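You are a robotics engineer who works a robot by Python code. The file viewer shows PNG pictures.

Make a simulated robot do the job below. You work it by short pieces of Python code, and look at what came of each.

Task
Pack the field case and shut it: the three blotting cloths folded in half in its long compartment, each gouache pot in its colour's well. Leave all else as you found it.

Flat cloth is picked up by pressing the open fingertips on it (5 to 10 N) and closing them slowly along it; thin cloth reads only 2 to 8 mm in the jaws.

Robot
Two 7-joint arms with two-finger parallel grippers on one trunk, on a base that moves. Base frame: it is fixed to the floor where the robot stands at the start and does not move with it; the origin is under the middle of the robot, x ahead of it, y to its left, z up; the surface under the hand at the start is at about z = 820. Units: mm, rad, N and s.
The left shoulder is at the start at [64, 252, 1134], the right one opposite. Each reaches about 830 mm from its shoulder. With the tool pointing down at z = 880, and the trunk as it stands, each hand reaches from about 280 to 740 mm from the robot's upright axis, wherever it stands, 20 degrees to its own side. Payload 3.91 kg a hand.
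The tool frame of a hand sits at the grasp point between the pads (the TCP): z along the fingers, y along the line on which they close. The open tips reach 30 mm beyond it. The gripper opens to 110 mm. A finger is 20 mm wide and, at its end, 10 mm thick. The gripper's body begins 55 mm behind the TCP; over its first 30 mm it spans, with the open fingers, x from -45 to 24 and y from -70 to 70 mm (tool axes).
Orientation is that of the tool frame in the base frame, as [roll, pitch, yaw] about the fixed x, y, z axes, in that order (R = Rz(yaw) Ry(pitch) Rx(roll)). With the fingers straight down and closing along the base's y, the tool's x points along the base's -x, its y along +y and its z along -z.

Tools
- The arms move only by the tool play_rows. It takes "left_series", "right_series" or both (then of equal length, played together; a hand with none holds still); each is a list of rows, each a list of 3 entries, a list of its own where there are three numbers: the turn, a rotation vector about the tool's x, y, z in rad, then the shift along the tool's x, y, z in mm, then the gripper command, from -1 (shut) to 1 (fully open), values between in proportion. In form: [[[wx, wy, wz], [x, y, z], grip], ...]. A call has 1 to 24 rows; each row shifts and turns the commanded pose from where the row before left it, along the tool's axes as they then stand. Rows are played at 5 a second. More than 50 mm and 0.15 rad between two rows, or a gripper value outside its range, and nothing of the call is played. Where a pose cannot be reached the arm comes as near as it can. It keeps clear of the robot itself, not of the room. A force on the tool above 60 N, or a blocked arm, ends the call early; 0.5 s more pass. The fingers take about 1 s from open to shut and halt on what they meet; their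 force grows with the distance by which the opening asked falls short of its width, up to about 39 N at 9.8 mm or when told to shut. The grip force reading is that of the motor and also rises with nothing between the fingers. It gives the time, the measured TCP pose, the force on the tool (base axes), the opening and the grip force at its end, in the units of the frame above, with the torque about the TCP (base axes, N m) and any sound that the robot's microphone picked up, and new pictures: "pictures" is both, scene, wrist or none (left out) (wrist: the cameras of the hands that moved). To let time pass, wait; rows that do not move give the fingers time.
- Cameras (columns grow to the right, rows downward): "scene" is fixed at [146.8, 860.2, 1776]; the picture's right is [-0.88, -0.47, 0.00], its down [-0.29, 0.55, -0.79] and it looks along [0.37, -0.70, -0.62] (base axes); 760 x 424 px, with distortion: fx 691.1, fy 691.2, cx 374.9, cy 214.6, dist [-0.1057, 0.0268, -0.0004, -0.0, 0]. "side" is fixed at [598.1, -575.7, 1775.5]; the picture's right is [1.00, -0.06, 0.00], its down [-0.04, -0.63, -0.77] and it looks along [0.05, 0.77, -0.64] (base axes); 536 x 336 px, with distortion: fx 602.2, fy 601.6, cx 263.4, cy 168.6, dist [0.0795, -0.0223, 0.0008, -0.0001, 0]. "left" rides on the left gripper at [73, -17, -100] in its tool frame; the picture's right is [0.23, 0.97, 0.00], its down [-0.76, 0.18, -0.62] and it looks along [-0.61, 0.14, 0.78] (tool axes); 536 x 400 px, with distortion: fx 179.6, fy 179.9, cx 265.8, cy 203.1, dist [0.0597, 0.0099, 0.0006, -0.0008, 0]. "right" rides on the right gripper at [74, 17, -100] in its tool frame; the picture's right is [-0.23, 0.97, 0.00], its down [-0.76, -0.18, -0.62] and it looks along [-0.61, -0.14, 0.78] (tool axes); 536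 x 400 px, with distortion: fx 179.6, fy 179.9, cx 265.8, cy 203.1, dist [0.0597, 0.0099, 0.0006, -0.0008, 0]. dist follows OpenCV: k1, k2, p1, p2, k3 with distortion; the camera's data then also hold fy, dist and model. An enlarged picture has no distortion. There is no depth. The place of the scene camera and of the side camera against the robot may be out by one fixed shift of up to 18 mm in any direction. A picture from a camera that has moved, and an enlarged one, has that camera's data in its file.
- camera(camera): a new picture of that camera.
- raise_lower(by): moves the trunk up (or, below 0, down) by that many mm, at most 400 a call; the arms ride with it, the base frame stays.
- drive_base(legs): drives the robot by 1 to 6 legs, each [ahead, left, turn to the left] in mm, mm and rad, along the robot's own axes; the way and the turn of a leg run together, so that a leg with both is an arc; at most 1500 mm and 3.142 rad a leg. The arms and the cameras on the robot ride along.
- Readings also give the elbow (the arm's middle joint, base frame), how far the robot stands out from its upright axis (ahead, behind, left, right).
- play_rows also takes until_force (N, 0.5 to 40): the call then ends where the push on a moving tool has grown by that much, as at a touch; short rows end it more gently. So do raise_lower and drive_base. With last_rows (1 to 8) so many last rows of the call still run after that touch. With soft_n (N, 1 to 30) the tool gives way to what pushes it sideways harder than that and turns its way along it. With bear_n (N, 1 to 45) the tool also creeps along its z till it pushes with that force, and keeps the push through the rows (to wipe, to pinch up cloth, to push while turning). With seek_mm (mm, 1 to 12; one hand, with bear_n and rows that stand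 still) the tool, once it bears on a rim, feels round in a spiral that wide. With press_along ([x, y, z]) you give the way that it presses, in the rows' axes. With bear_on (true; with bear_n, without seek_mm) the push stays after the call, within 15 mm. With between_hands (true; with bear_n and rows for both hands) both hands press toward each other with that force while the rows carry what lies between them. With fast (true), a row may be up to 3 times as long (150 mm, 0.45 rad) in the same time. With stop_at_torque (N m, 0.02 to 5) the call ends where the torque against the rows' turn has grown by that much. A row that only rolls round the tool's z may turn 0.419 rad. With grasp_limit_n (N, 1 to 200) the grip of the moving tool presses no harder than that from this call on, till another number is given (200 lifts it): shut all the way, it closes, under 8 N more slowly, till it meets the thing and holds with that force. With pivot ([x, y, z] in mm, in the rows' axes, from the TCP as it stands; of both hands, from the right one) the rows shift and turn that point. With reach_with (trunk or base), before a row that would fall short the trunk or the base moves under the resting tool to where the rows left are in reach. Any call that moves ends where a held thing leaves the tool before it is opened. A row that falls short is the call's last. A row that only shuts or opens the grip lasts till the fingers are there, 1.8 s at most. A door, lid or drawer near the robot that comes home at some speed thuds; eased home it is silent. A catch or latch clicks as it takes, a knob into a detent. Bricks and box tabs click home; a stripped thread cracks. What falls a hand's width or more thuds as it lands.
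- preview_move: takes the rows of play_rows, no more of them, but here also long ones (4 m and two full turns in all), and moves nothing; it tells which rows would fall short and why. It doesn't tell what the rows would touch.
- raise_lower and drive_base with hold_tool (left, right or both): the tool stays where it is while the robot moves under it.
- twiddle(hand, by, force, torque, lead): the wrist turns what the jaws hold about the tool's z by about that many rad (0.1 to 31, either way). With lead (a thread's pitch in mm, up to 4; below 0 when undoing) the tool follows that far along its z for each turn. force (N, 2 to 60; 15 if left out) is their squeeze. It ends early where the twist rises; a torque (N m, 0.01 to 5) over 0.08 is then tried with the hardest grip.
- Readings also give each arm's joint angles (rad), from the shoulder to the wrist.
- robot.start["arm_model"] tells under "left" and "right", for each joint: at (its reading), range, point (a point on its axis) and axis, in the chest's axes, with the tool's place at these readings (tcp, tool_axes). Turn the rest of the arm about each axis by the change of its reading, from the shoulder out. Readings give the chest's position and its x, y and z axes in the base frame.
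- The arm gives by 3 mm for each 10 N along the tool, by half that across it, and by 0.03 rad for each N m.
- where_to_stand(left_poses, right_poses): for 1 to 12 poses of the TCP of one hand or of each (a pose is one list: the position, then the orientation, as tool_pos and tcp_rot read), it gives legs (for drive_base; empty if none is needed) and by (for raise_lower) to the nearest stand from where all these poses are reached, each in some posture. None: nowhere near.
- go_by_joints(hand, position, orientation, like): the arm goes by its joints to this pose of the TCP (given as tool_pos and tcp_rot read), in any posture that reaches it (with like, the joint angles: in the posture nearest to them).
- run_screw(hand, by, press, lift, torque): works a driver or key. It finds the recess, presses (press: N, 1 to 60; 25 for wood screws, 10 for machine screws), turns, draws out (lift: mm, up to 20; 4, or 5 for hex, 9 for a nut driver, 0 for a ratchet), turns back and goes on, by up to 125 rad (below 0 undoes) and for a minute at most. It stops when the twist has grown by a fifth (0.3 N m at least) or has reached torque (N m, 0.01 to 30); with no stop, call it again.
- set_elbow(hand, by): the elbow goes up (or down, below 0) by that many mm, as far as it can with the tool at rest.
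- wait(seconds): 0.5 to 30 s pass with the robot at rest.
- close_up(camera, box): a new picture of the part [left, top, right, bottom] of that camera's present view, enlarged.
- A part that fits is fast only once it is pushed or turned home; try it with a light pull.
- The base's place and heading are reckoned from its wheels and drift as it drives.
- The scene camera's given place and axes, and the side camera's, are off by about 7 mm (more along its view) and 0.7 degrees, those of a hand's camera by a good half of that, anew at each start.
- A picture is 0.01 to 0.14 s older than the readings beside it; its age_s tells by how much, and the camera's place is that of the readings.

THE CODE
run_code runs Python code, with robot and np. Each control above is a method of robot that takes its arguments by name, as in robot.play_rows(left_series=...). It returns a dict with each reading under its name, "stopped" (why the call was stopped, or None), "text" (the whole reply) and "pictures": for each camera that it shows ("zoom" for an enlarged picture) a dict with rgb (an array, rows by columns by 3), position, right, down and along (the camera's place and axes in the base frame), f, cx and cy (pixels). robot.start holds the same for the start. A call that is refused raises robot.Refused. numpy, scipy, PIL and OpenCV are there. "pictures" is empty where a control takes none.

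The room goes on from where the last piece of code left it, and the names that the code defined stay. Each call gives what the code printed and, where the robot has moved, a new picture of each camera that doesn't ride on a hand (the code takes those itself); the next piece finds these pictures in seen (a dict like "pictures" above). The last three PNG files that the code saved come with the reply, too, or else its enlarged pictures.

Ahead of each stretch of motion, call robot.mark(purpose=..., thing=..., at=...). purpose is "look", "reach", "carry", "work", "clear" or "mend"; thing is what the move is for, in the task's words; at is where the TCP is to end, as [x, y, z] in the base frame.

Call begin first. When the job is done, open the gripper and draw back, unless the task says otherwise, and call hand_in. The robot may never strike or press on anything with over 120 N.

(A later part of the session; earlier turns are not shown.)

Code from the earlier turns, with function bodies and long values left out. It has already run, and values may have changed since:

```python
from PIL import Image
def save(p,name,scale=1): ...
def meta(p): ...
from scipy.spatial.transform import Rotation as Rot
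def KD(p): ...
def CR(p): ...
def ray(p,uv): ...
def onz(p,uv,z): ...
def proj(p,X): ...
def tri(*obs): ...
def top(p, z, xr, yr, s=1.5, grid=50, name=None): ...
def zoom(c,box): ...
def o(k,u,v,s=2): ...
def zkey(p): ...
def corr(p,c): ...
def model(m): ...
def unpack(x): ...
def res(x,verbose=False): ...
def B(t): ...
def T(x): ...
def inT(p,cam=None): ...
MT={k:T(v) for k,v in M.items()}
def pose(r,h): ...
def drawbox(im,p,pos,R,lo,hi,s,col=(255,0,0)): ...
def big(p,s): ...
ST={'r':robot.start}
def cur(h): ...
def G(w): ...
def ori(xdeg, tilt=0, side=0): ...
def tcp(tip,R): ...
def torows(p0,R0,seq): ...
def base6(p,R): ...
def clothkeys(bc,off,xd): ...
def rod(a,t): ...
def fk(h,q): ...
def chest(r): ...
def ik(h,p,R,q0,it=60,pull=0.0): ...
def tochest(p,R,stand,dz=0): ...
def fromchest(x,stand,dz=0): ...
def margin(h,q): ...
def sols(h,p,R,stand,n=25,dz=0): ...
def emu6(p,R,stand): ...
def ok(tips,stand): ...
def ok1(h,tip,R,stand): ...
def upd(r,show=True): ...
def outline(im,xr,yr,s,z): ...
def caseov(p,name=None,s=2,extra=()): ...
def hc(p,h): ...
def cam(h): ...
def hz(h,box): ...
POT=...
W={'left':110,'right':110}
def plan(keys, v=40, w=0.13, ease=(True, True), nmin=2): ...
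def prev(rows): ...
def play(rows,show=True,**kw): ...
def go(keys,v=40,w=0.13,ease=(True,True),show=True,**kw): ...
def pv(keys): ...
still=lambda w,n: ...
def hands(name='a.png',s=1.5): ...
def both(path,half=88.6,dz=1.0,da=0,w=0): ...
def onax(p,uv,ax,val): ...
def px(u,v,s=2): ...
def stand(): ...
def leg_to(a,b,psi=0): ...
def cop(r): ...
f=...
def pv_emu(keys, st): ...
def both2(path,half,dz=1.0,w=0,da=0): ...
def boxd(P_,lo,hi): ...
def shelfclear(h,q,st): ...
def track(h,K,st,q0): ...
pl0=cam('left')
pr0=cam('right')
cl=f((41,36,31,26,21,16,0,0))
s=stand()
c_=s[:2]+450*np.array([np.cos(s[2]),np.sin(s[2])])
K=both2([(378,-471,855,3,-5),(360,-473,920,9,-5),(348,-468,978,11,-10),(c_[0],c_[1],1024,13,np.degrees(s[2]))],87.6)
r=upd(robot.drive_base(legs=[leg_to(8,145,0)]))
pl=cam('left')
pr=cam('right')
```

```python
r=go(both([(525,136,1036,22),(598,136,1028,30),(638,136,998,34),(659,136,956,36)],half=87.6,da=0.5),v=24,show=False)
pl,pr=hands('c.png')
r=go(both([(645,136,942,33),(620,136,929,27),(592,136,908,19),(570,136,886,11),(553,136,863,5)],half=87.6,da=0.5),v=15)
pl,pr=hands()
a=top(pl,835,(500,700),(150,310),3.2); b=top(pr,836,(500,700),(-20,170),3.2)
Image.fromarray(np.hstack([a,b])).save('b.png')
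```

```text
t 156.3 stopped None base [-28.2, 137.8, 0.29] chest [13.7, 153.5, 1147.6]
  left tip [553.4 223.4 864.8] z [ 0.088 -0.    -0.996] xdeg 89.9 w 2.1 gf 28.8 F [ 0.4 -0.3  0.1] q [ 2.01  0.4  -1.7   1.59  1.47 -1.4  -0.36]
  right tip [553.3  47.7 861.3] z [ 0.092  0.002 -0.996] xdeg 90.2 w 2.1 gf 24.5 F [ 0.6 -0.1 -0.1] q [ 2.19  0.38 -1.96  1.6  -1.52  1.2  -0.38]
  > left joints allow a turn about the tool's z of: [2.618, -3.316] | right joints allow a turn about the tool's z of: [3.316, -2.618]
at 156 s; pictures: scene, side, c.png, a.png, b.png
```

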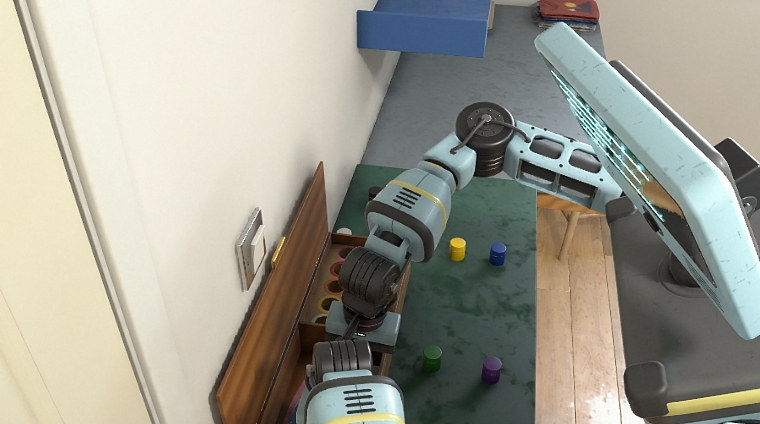

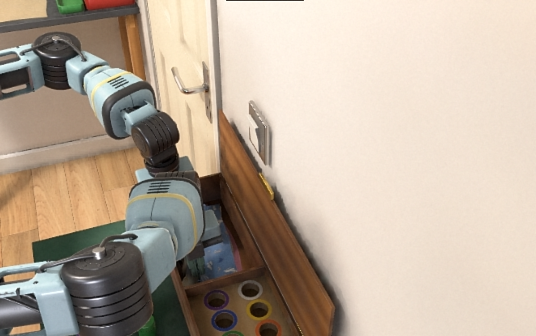

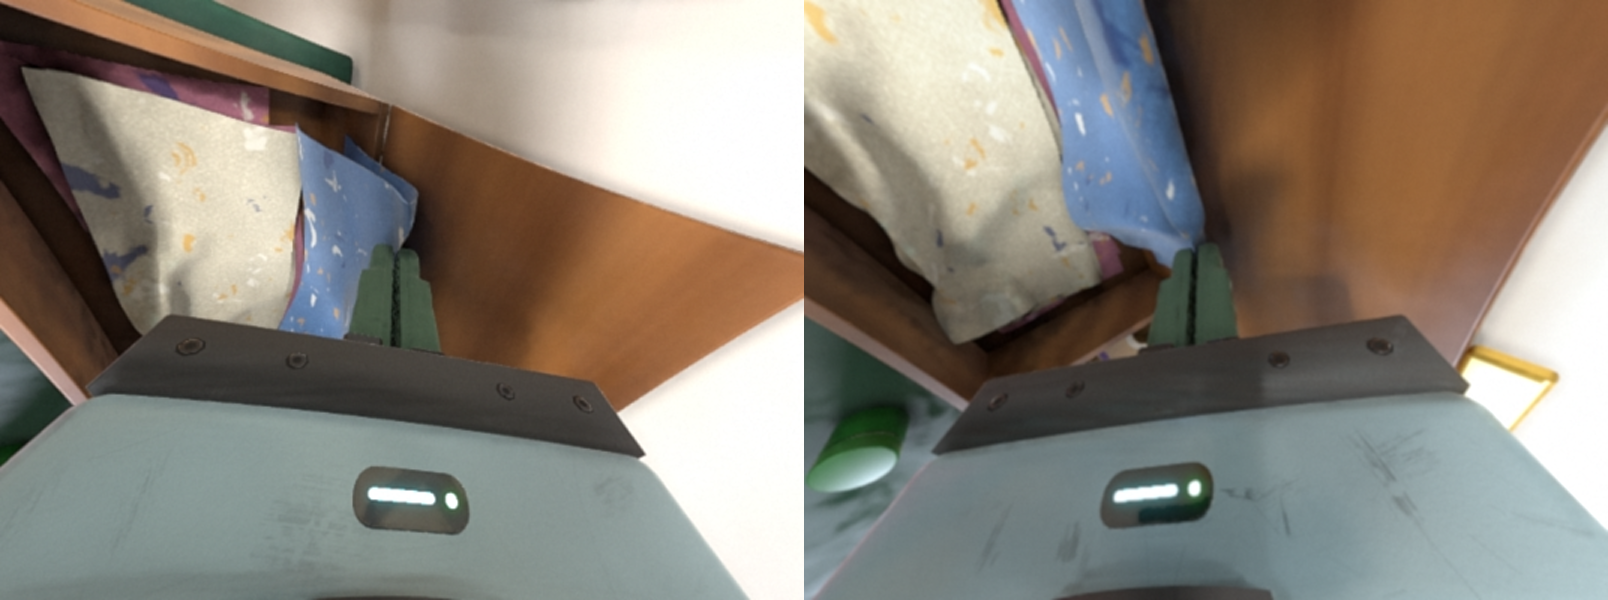

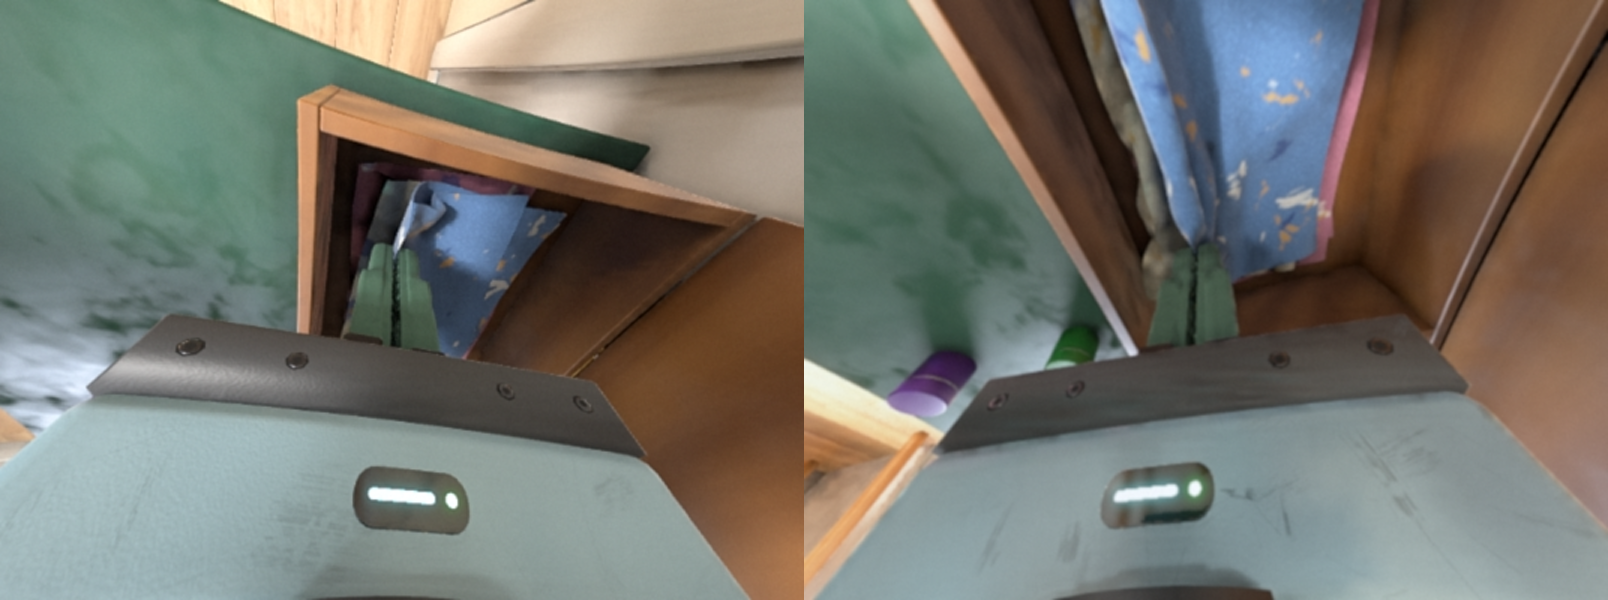

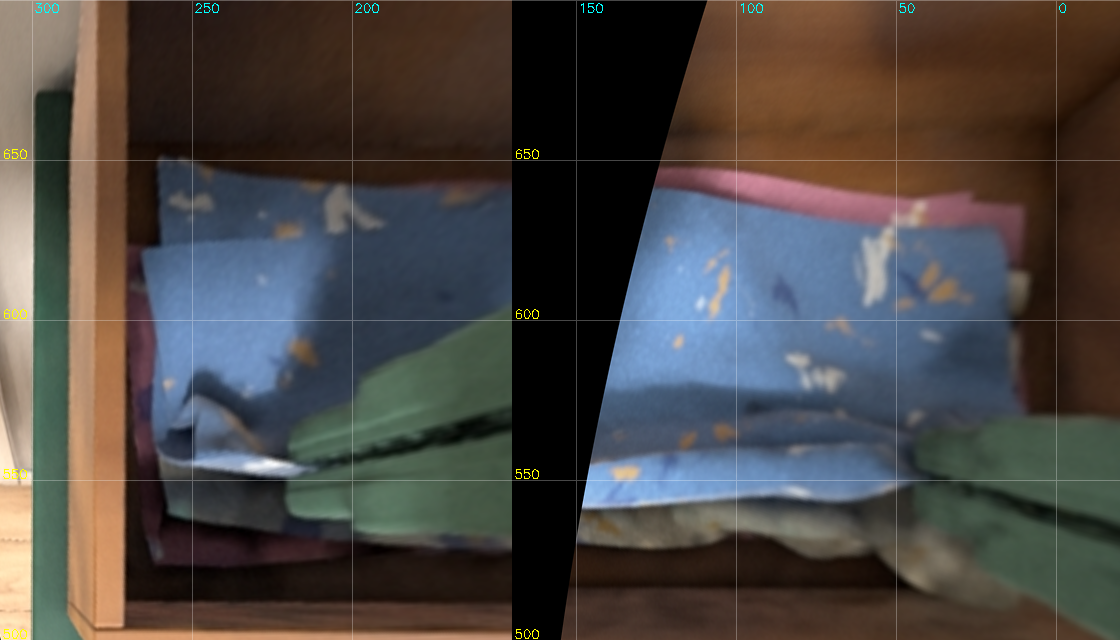

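```python
robot.mark(purpose='clear',thing='blue blotting cloth',at=B((520,225,1000)).tolist())
r=play({h:still(20,1) for h in('left','right')},show=False)
r=go(both([(552,136,880,3,27),(550,136,900,2,34),(546,136,930,0,42),(520,136,968,0,46)],half=87.6,da=0.5),v=25)
zr=hz('right',[230,0,400,160]); zl=hz('left',[240,80,400,240])
Image.fromarray(np.hstack([big(zr,1.5),big(zl,1.5)])).save('a.png')
a=top(zl,835,(500,690),(100,300),3.4); b=top(zr,836,(500,690),(-20,170),3.4)
Image.fromarray(np.hstack([a,b])).save('b.png')
save(zoom('side',[150,185,270,300]),'c.png',2)
```

```text
t 159.4 stopped None base [-28.1, 137.8, 0.29] chest [14.1, 153.3, 1146.7]
  left tip [519.7 223.1 969.3] z [-0.    -0.005 -1.   ] xdeg 90.1 w 46.9 gf 0.1 F [ 0.3 -0.2  0.3] q [ 2.17  0.43 -1.59  1.66  1.7  -1.59 -0.34]
  right tip [519.8  48.6 967.4] z [-0.002 -0.    -1.   ] xdeg 90.1 w 46.2 gf 0.1 F [ 0.2  0.  -0.1] q [ 2.36  0.42 -1.85  1.66 -1.29  1.41 -0.4 ]
  > left joints allow a turn about the tool's z of: [2.618, -3.316] | right joints allow a turn about the tool's z of: [3.665, -2.618]
at 159 s; pictures: scene, side, a.png, b.png, c.png
```

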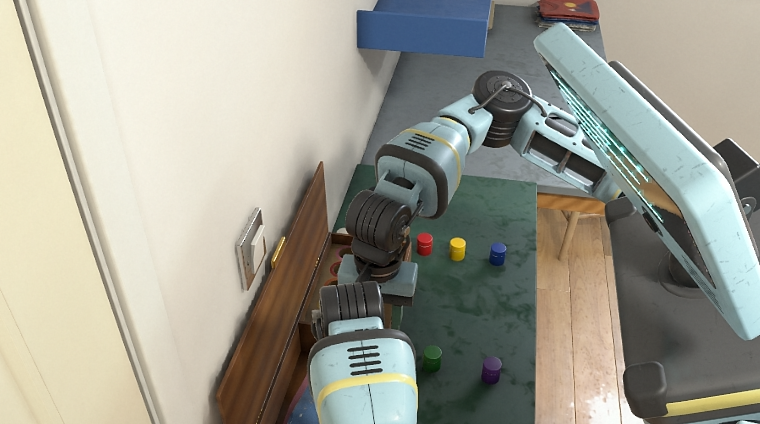

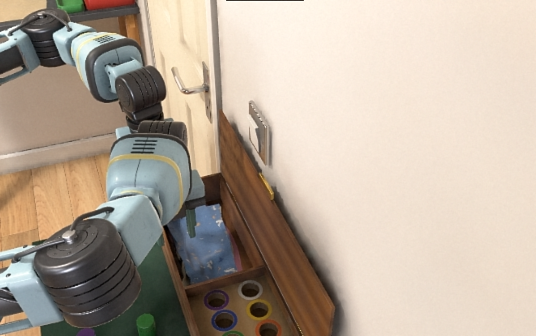

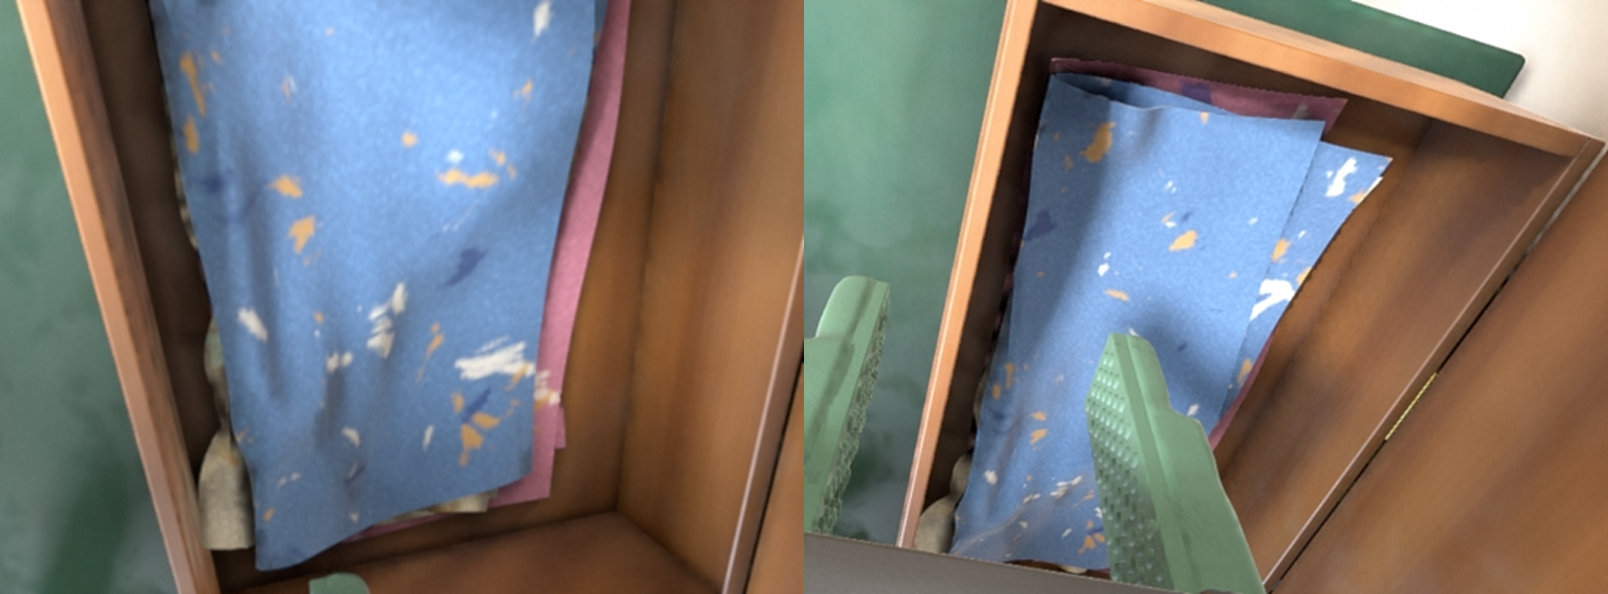

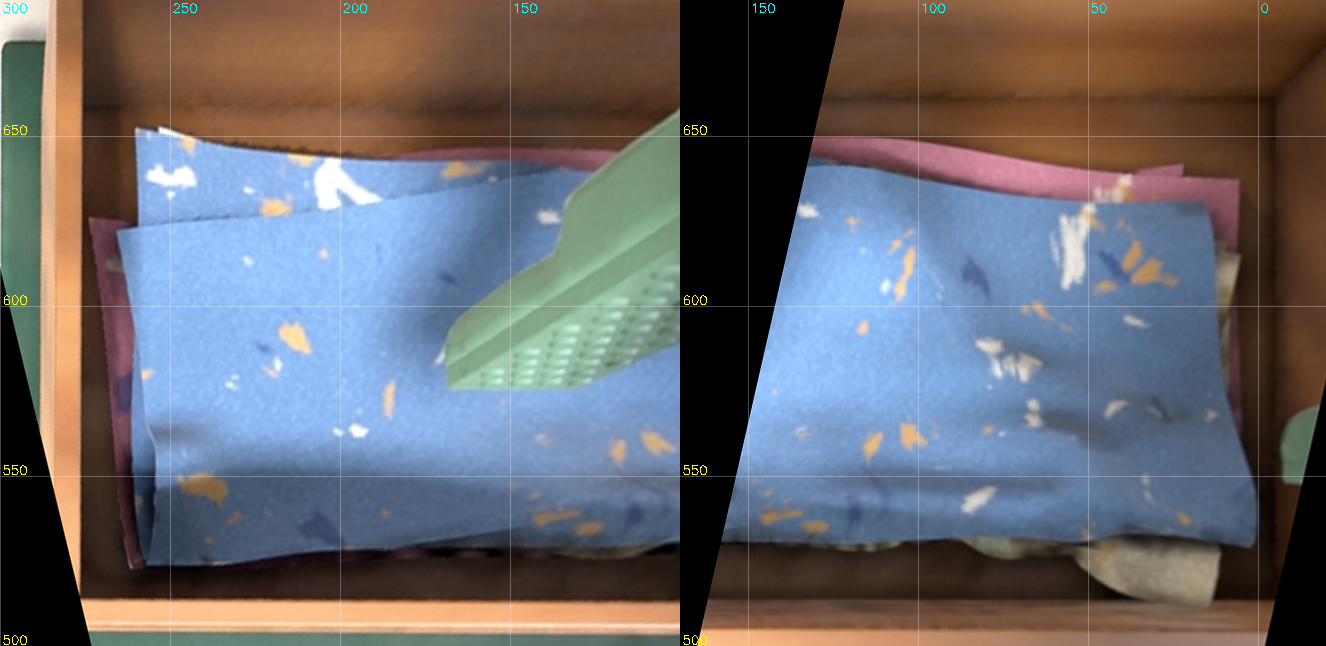

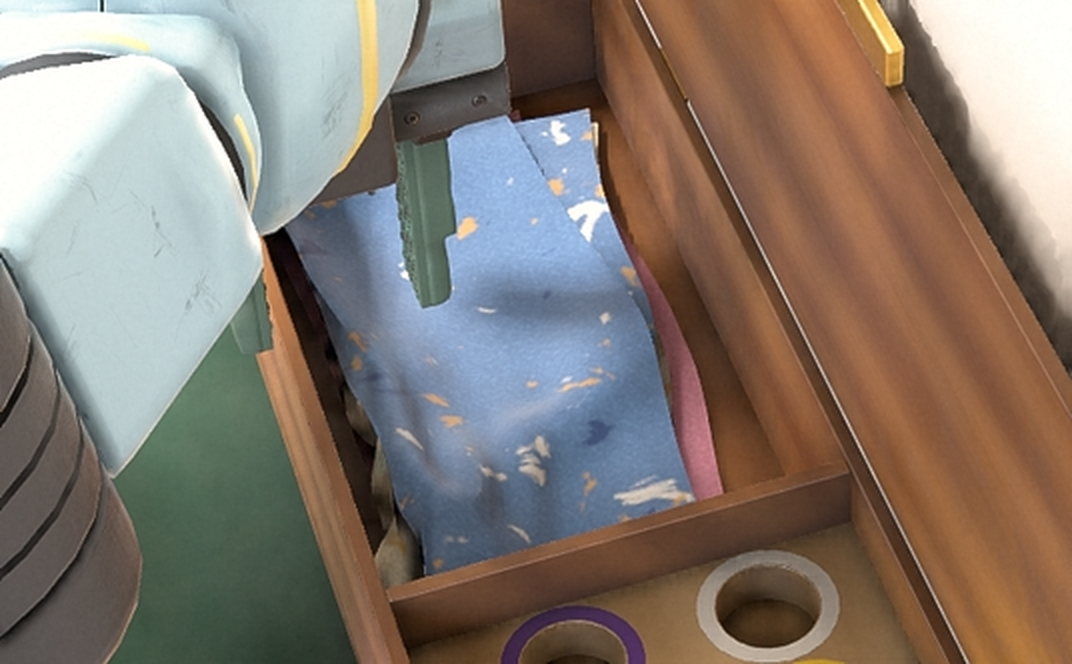

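```python
robot.mark(purpose='mend',thing='blue blotting cloth',at=B((616,236,867)).tolist())
R=ori(90,4)
r=go({'left':[((575,233,915),R,8),((594,236,870),R,0),((594,236,846),R,0)]},v=28,show=False)
r=play({'left':[[[0,0,0],[0,0,1.0],-1]]*16},until_force=1.0)
pl0=hz('left',[230,90,430,240]); save(pl0,'a.png',2)
```

```text
t 164.5 stopped stopped in row 14 (left hand): the force on the tool changed by as much as was asked; the commanded pose now lies on the row's line, as far along as the tool got base [-28.2, 137.8, 0.29] chest [14.0, 153.3, 1146.7]
  left tip [595.6 236.9 834.4] z [ 0.07   0.007 -0.998] xdeg 89.9 w 0.0 gf 28.6 F [ 0.4 -0.1  1.3] q [ 1.96  0.35 -1.72  1.36  1.47 -1.36 -0.53]
  right tip [519.8  48.7 967.2] z [-0.002 -0.    -1.   ] xdeg 90.1 w 46.2 gf 0.0 F [ 0.4 -0.   0.1] q [ 2.36  0.42 -1.85  1.66 -1.29  1.41 -0.4 ]
  > left joints allow a turn about the tool's z of: [2.443, -3.491] | stopped in row 14 (left hand): the force on the tool changed by as much as was asked; the commanded pose now lies on the row's line, as far along as the tool got
at 164 s; pictures: scene, side, a.png
```

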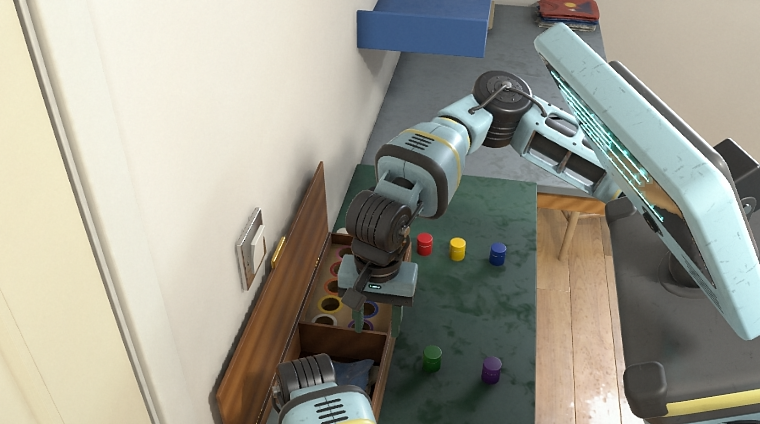

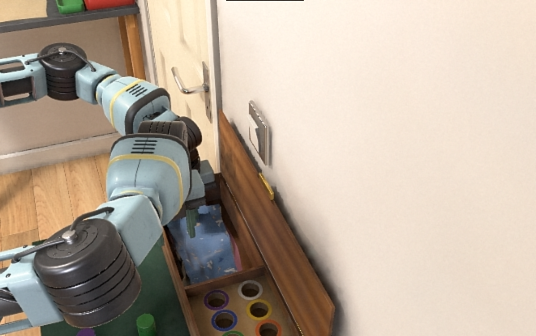

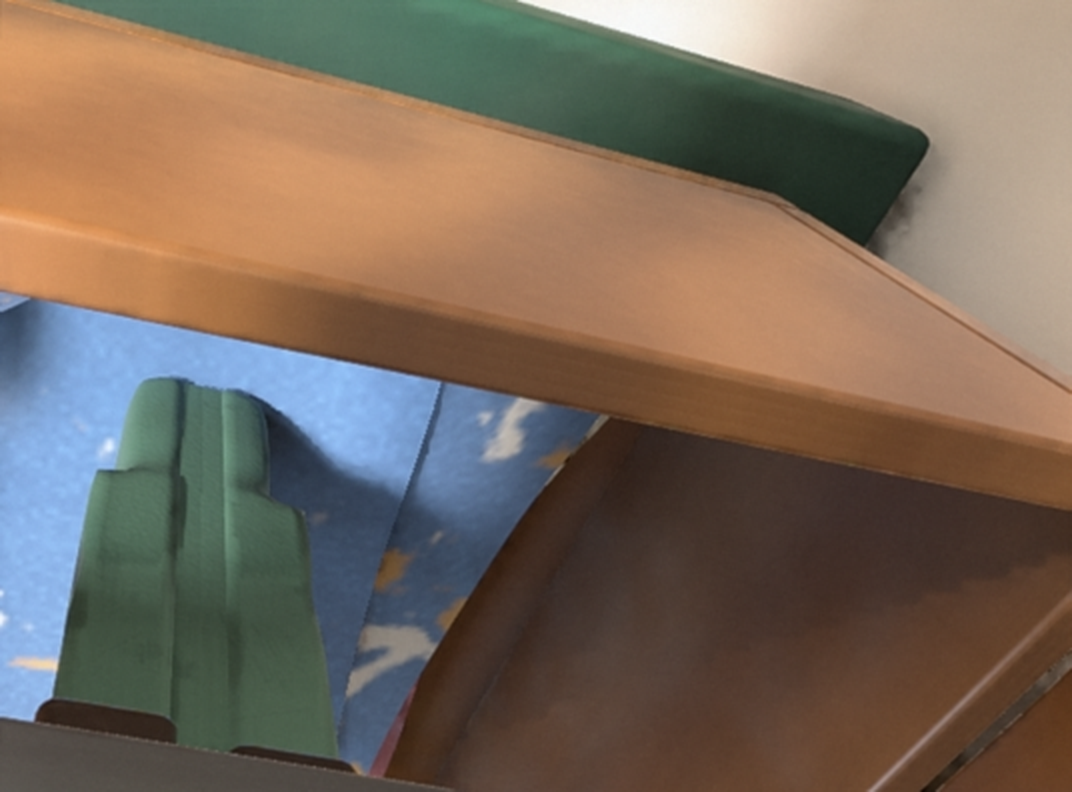

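```python
def shift(h,d,n,w=None):
    p,R=cur(h); return [[[0,0,0],(R.T@np.array(d,float)/n).tolist(),G(W[h] if w is None else w)] for _ in range(n)]
d0_=inT(zoom('side',[160,195,240,245]),'side')
r=play({'left':shift('left',(9,0,0.3),3)})
pl1=hz('left',[230,90,430,240]); d1_=inT(zoom('side',[160,195,240,245]),'side')
Image.fromarray(np.hstack([top(pl0,830,(540,680),(180,280),5),top(pl1,830,(540,680),(180,280),5)])).save('a.png')
Image.fromarray(np.hstack([big(d0_,1.4),big(d1_,1.4)])).save('b.png')
```

```text
t 165.3 stopped None base [-28.2, 137.8, 0.29] chest [14.1, 153.3, 1146.7]
  left tip [604.5 236.6 835.1] z [ 0.069  0.005 -0.998] xdeg 90.0 w 0.0 gf 28.7 F [0.1 0.1 0.5] q [ 1.96  0.33 -1.71  1.31  1.48 -1.36 -0.56]
  right tip [519.8  48.6 967.2] z [-0.002 -0.002 -1.   ] xdeg 90.1 w 46.2 gf 0.1 F [0.4 0.1 0.2] q [ 2.36  0.42 -1.85  1.66 -1.29  1.41 -0.4 ]
  > left joints allow a turn about the tool's z of: [2.443, -3.491]
at 165 s; pictures: scene, side, a.png, b.png
```

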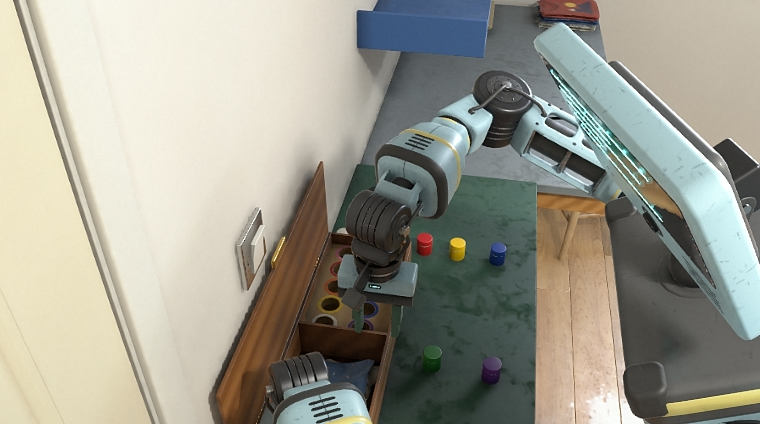

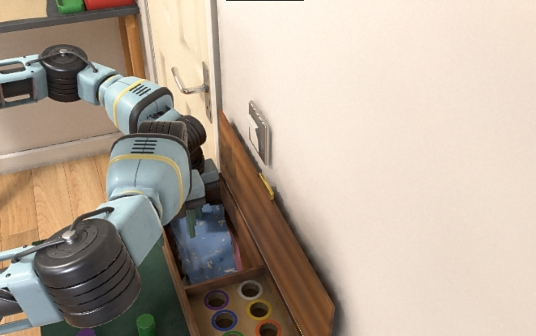

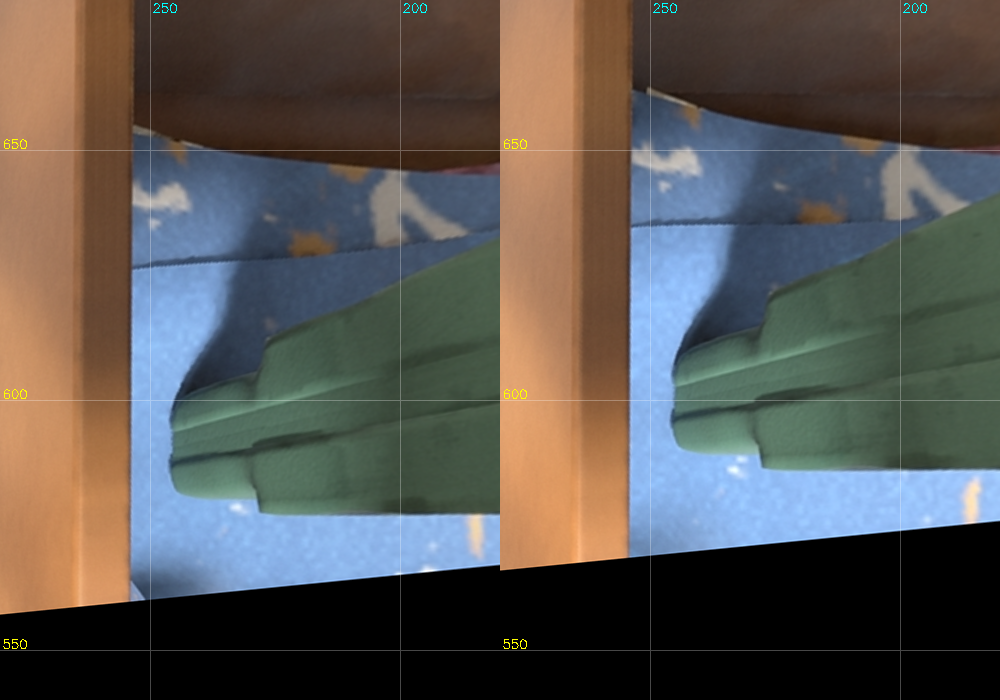

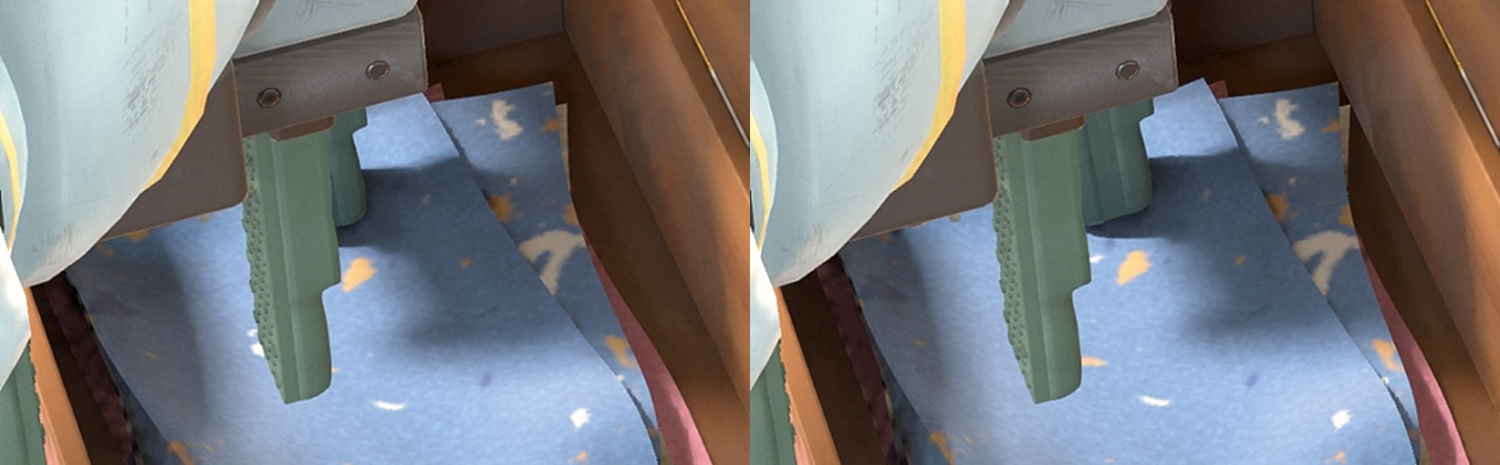

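```python
robot.mark(purpose='clear',thing='blue blotting cloth',at=B((430,330,1020)).tolist())
r=go({'left':[((603,237,870),ori(90,4),0),((580,245,935),ori(95,2),20),((490,300,985),ori(115),50),((430,330,990),ori(125),60)]},v=32)
pr_raw=robot.camera(camera='right')['pictures']['right']; p_,R_=pose(r,'right')
def intool(p,p_,R_):
    q=dict(p); q['position']=R_.T@(np.array(p['position'])-p_)
    for k in('right','down','along'): q[k]=R_.T@np.array(p[k])
    return q
qt=intool(pr_raw,p_,R_)
for uv in[(991-804,379),(1407-804,316),(933-804,453),(1470-804,388)]: print('rail',np.round(onax(qt,px(*uv,1.5),0,24),1))
zw=inT(zoom('side',[195,272,295,336]),'side'); save(zw,'a.png',2)
zq=inT(zoom('scene',[440,335,520,395]),'scene'); save(zq,'b.png',1.5)
zr=hz('right',[150,60,420,260]); save(zr,'c.png',2)
```

```text
t 168.0 stopped None base [-28.1, 137.8, 0.29] chest [13.9, 153.5, 1147.9]
  left tip [429.2 329.8 988.9] z [ 0.005  0.003 -1.   ] xdeg 125.2 w 61.0 gf 0.1 F [0.  0.1 0.4] q [ 2.22  0.82 -1.57  2.12  1.75 -1.63  0.35]
  right tip [519.9  48.6 967.1] z [-0.002 -0.    -1.   ] xdeg 90.1 w 46.2 gf 0.2 F [0.1 0.1 0.2] q [ 2.35  0.42 -1.85  1.66 -1.29  1.4  -0.4 ]
  > left joints allow a turn about the tool's z of: [3.316, -2.618]
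rail [ 24.  -54.1 -53.4]
rail [ 24.   51.2 -54.8]
rail [ 24.  -54.  -71.8]
rail [ 24.   50.4 -72.5]
at 168 s; pictures: scene, side, a.png, b.png, c.png
```

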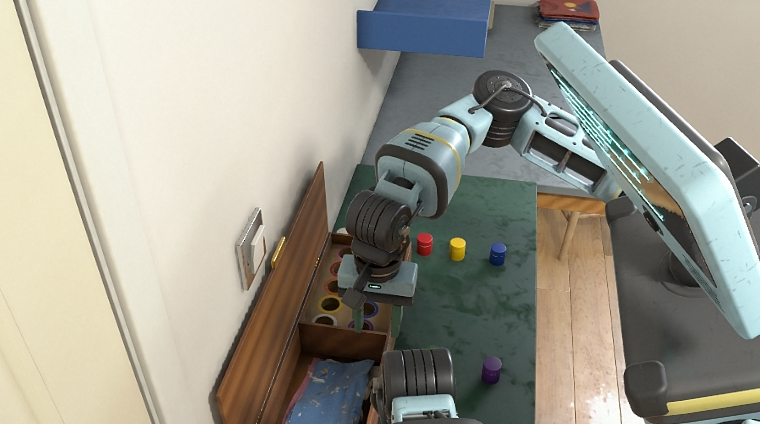

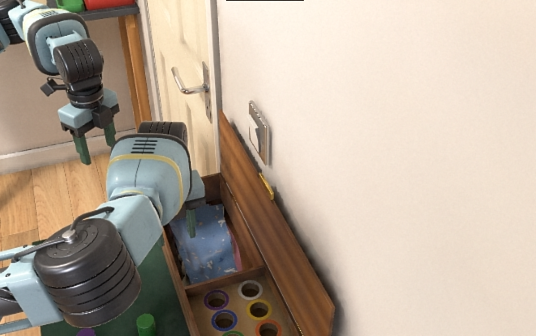

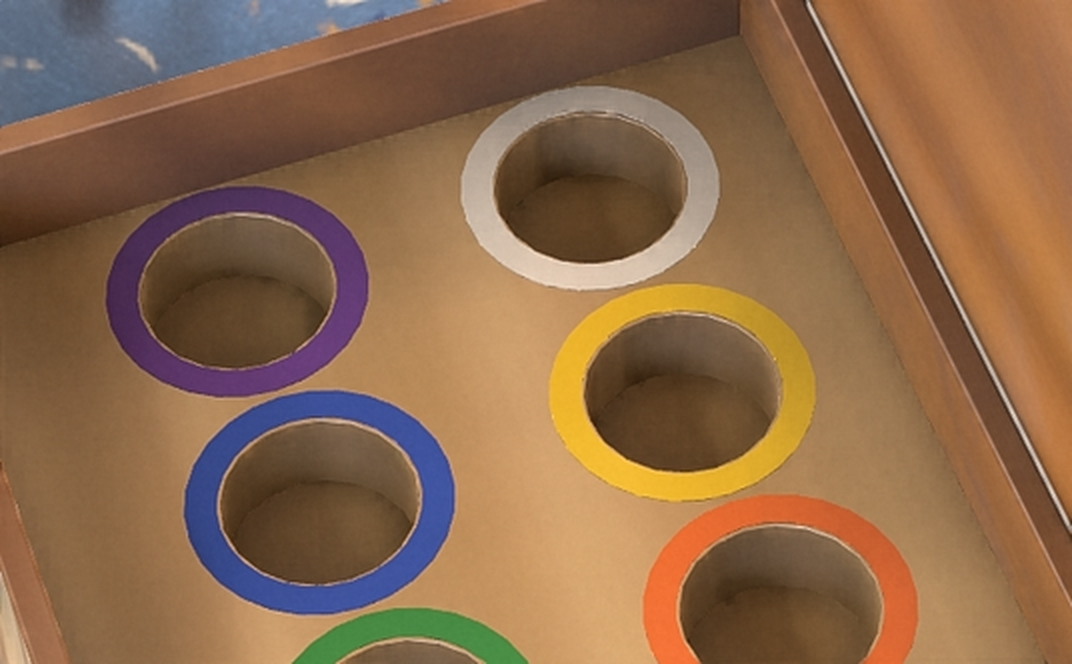

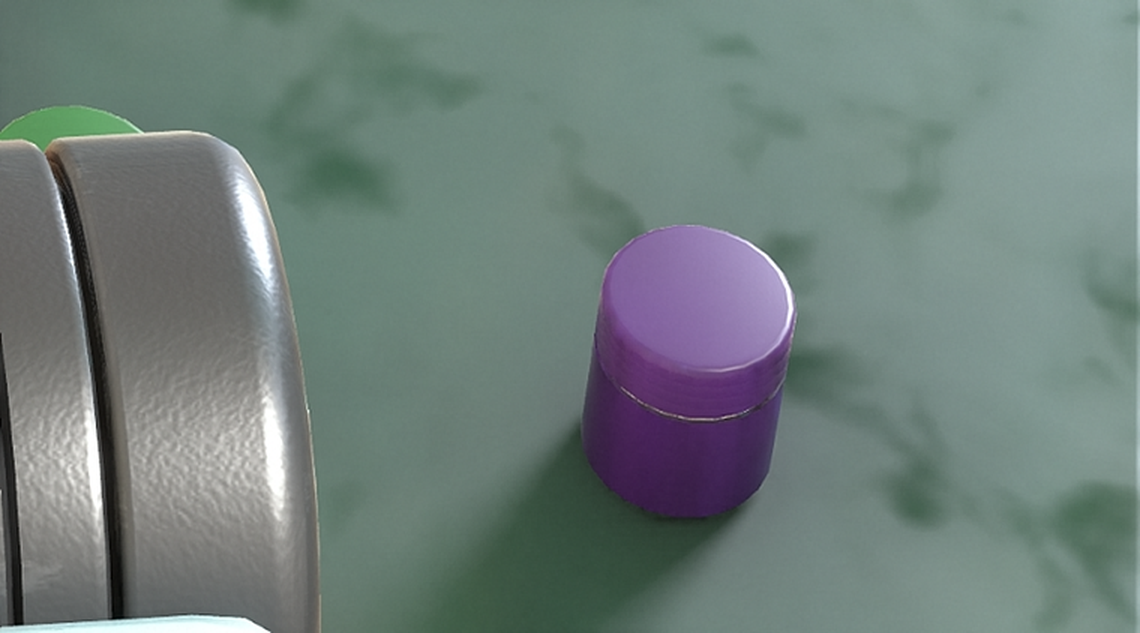

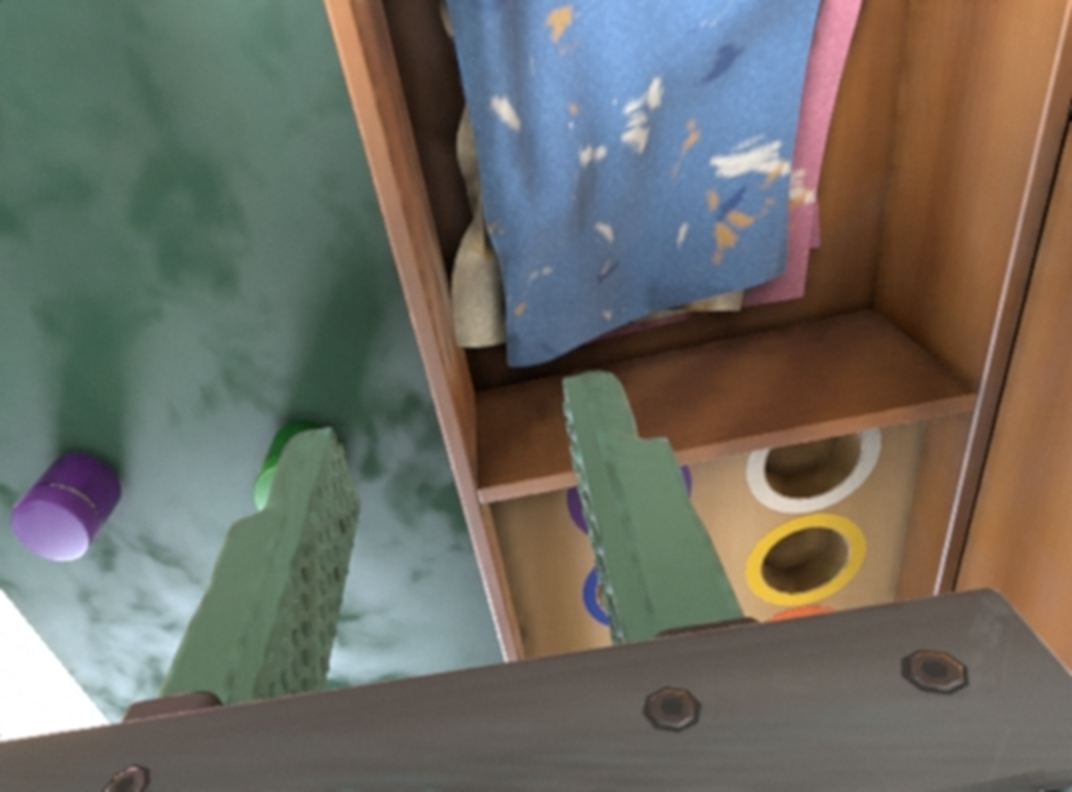

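```python
# well size and depth
A_=onz(zw,px(221,503),873.4);B_=onz(zw,px(420,500),873.4);print('well dia',np.linalg.norm(A_-B_)); 
A_=onz(zw,px(185,503),873.4);B_=onz(zw,px(455,500),873.4);print('ring dia',np.linalg.norm(A_-B_))
t_=onz(zw,px(322,419),873.4); print('depth',873.4-onax(zw,px(326,482),1,t_[1])[2])
print('tray corner',onz(zw,px(741,35),873.4),'white',onz(zw,px(590,187),873.4))
bt=onz(zq,px(678,518,1.5),818.4); print('pot h',onax(zq,px(690,371,1.5),1,bt[1])[2]-818.4,'cap seam',onax(zq,px(686,420,1.5),1,bt[1])[2]-818.4)
print('pot dia',np.linalg.norm(onz(zq,px(601,290,1.5),856)-onz(zq,px(797,308,1.5),856)),np.linalg.norm(onz(zq,px(582,430,1.5),822)-onz(zq,px(776,450,1.5),822)))
def surf(lo,hi,st=4):
    g=np.stack(np.meshgrid(*[np.linspace(l,h_,max(2,int((h_-l)/st)+1)) for l,h_ in zip(lo,hi)],indexing='ij'),-1).reshape(-1,3)
    return g[(np.isclose(g,lo)|np.isclose(g,hi)).any(1)]
def gripper(w):
    P_=[]
    for s in(1,-1):
        for lo,hi,st in[((-10,w/2,13),(10,w/2+10,30),2.5),((-11,w/2,-45),(11,w/2+14.5,13),4),((-13,w/2,-58),(13,w/2+15.5,-40),5)]:
            g=surf(lo,hi,st); g[:,1]*=s; P_.append(g)
    P_+=[surf((-22,-53,-105),(24,53,-54),8),surf((-45,-22,-115),(-22,22,-58),8),surf((55,-2,-128),(92,36,-84),9)]
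    t=np.linspace(0,2*np.pi,24)
    for z,rad in[(-110,40),(-130,42),(-150,45),(-170,55),(-190,60),(-215,55)]: P_.append(np.stack([rad*np.cos(t),rad*np.sin(t),0*t+z],1))
    return np.vstack(P_)
BOX=[((510.5,-251,818),(517.5,290,897)),((670.3,-251,818),(677.4,290,897)),((510.5,-251,818),(677.4,-245,897)),((517,-6,818),(671,0,897)),((517,-245,818),(671,-6,873.4)),((692,-2000,0),(800,2000,3000)),((0,-2000,700),(700,2000,818.4)),((405,-1600,1128),(700,-613,1224))]
def clearance(tip,R,w,pots=(),GP=None):
    X=(gripper(w) if GP is None else GP)@R.T+tcp(tip,R); d=[]
    for lo,hi in BOX:
        q=np.maximum(np.array(lo)-X,X-np.array(hi)); d.append((np.linalg.norm(np.maximum(q,0),axis=1)+np.minimum(q.max(1),0)).min())
    m_=(X[:,2]>897)&(X[:,2]<1075)&(X[:,1]>-255)
    d.append((678+(X[m_,2]-897)*5.4/170-X[m_,0]).min() if m_.any() else 99)
    for a,b,zt in pots:
        q=np.stack([np.hypot(X[:,0]-a,X[:,1]-b)-15.7,X[:,2]-zt],1); d.append((np.linalg.norm(np.maximum(q,0),axis=1)+np.minimum(q.max(1),0)).min())
    return round(min(d),1),int(np.argmin(d))
def oriy(xdeg,tau):  # tilt about the closing axis; tau>0: fingers point away from the camera side
    return ori(xdeg)@Rot.from_euler('y',-tau,degrees=True).as_matrix()
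print(np.round(oriy(180,15)[:,2],2))
GP=gripper(37)
for k in['pink','white','black','purple']:
    best=[]
    for xd in range(60,301,5):
        for tau in range(-35,36,5):
            c=clearance((*MT[k][:2],881),oriy(xd,tau),37,GP=GP); best.append((c,xd,tau))
    best.sort(reverse=True); print(k,best[:8]); print('   tau>=0:',[b for b in best if 0<=b[2]<=25][:5])
```

```text
well dia 34.07711865399999
ring dia 46.24276704114013
depth 17.75905486317106
tray corner [671.41559835  -5.99313156 873.4       ] white [633.55197053 -29.64206152 873.4       ]
pot h 37.46708918909064 cap seam 25.13951376878026
pot dia 32.121257145631645 32.32704917117788
[ 0.26 -0.   -0.97]
pink [((np.float64(3.4), 4), 295, -25), ((np.float64(3.4), 4), 115, 25), ((np.float64(2.8), 8), 110, 25), ((np.float64(2.6), 8), 115, 20), ((np.float64(2.6), 4), 295, -30), ((np.float64(2.6), 4), 290, -30), ((np.float64(2.6), 4), 115, 30), ((np.float64(2.6), 4), 110, 30)]
   tau>=0: [((np.float64(3.4), 4), 115, 25), ((np.float64(2.8), 8), 110, 25), ((np.float64(2.6), 8), 115, 20), ((np.float64(1.6), 2), 120, 25), ((np.float64(1.4), 2), 120, 20)]
white [((np.float64(3.4), 4), 245, 25), ((np.float64(2.7), 8), 250, 25), ((np.float64(2.6), 8), 245, 20), ((np.float64(2.6), 4), 250, 30), ((np.float64(2.6), 4), 245, 30), ((np.float64(2.6), 4), 70, -30), ((np.float64(2.6), 4), 65, -30), ((np.float64(2.3), 3), 240, 30)]
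   tau>=0: [((np.float64(3.4), 4), 245, 25), ((np.float64(2.7), 8), 250, 25), ((np.float64(2.6), 8), 245, 20), ((np.float64(1.9), 3), 240, 25), ((np.float64(1.6), 3), 240, 20)]
black [((np.float64(7.6), 4), 275, 0), ((np.float64(7.6), 4), 270, 0), ((np.float64(7.6), 4), 265, 0), ((np.float64(7.6), 4), 95, 0), ((np.float64(7.6), 4), 90, 0), ((np.float64(7.6), 4), 85, 0), ((np.float64(7.3), 2), 280, 0), ((np.float64(7.3), 2), 260, 0)]
   tau>=0: [((np.float64(7.6), 4), 275, 0), ((np.float64(7.6), 4), 270, 0), ((np.float64(7.6), 4), 265, 0), ((np.float64(7.6), 4), 95, 0), ((np.float64(7.6), 4), 90, 0)]
purple [((np.float64(7.6), 4), 275, 0), ((np.float64(7.6), 4), 270, 0), ((np.float64(7.6), 4), 265, 0), ((np.float64(7.6), 4), 95, 0), ((np.float64(7.6), 4), 90, 0), ((np.float64(7.6), 4), 85, 0), ((np.float64(7.5), 3), 280, 0), ((np.float64(7.5), 3), 260, 0)]
   tau>=0: [((np.float64(7.6), 4), 275, 0), ((np.float64(7.6), 4), 270, 0), ((np.float64(7.6), 4), 265, 0), ((np.float64(7.6), 4), 95, 0), ((np.float64(7.6), 4), 90, 0)]
at 168 s; pictures: none, as the robot has not moved
```

```python
OFF=np.array([-2.,-5.,0])   # where the room's things read now, against the first model
st=stand()
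def iktest(tip,R,q0):
    q,e=ik('right',*tochest(tcp(np.array(tip)+OFF,R),R,st),q0,80); return q,e
plan_=[('green',90,0,90),('purple',90,0,90),('blue',90,0,90),('black',130,20,100),('pink',130,25,115),('white',10,-30,68),('brown',130,20,100),('red',130,25,135),('orange',135,25,135),('yellow',130,25,135)]
left_=dict(POT); done=[]; q=np.array(ST['r']['right_joint angles'])
for k,xp,tau,xw in plan_:
    a,b=left_.pop(k); others=[(*v,856.4) for v in left_.values()]+[(*MT[d][:2],893.6) for d in done]
    c1=clearance((a,b,843),oriy(xp,tau),48,others); c2=clearance((*MT[k][:2],883),oriy(xw,tau),38,others)
    q,e1=iktest((a,b,930),oriy(xp,tau),q); q1,e1=iktest((a,b,843),oriy(xp,tau),q); q,e2=iktest((*MT[k][:2],883),oriy(xw,tau),q1)
    print(k,c1,c2,np.round(q1,2),round(e1,3),shelfclear('right',q1,st)[0],np.round(q,2),round(e2,3)); done.append(k)
K={'right':[]}
for k,xp,tau,xw in plan_:
    K['right']+=[(np.array((*POT[k],843))+OFF,oriy(xp,tau),40),(np.array((*MT[k][:2],883))+OFF,oriy(xw,tau),40)]
print(pv({'right':K['right'][:8]})); print(pv({'right':K['right'][5:14]})); print(pv({'right':K['right'][13:]}))
```

```text
green (np.float64(24.6), 6) (np.float64(9.6), 4) [ 2.24  0.66 -2.03  2.07 -1.6   1.2  -0.19] 0.0 255 [ 2.27  0.75 -2.01  1.59 -1.4   1.29 -0.79] 0.0
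purple (np.float64(24.6), 6) (np.float64(9.6), 4) [ 2.28  0.66 -2.1   2.41 -1.73  1.18  0.16] 0.0 254 [ 2.28  0.53 -2.02  1.56 -1.35  1.25 -0.62] 0.0
blue (np.float64(24.6), 6) (np.float64(9.6), 4) [ 2.6   1.74 -2.31  2.21 -1.76  1.47 -1.06] 0.0 234 [ 2.39  0.59 -2.19  1.58 -1.26  1.16 -0.73] 0.0
black (np.float64(21.2), 6) (np.float64(6.2), 4) [ 2.25  0.95 -2.29  1.03 -1.47  0.95 -2.16] 0.0 150 [ 2.45  0.72 -2.32  1.64 -1.57  1.3  -0.91] 0.0
pink (np.float64(15.6), 11) (np.float64(3.3), 2) [ 2.53  1.19 -2.51  1.58 -1.86  0.96 -1.75] 0.0 161 [ 2.39  0.61 -2.31  1.44 -1.64  1.22 -1.19] 0.0
white (np.float64(4.4), 5) (np.float64(4.6), 4) [ 2.25  1.01 -2.21  1.39 -1.46  0.62  0.18] 0.0 185 [ 2.17  0.7  -1.96  1.45 -1.11  0.83 -0.65] 0.0
brown (np.float64(21.2), 6) (np.float64(6.2), 4) [ 2.31  1.27 -2.2   1.36 -1.73  1.03 -2.1 ] 0.0 115 [ 2.29  0.7  -2.07  1.64 -1.66  1.46 -0.82] 0.0
red (np.float64(14.5), 10) (np.float64(5.4), 4) [ 2.4   1.25 -2.29  2.02 -2.1   1.24 -1.36] 0.0 209 [ 2.31  0.67 -2.14  1.58 -1.81  1.23 -1.38] 0.0
orange (np.float64(10.4), 0) (np.float64(5.4), 4) [ 2.33  1.04 -2.25  1.62 -1.92  1.05 -1.63] 0.0 197 [ 2.3   0.57 -2.12  1.57 -1.79  1.26 -1.3 ] 0.0
yellow (np.float64(20.4), 6) (np.float64(1.0), 14) [ 2.56  1.44 -2.45  2.26 -2.21  1.33 -1.33] 0.0 238 [ 2.33  0.44 -2.16  1.54 -1.72  1.24 -1.23] 0.0
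every row is in reach
every row is in reach
every row is in reach
at 168 s; pictures: scene, side
```

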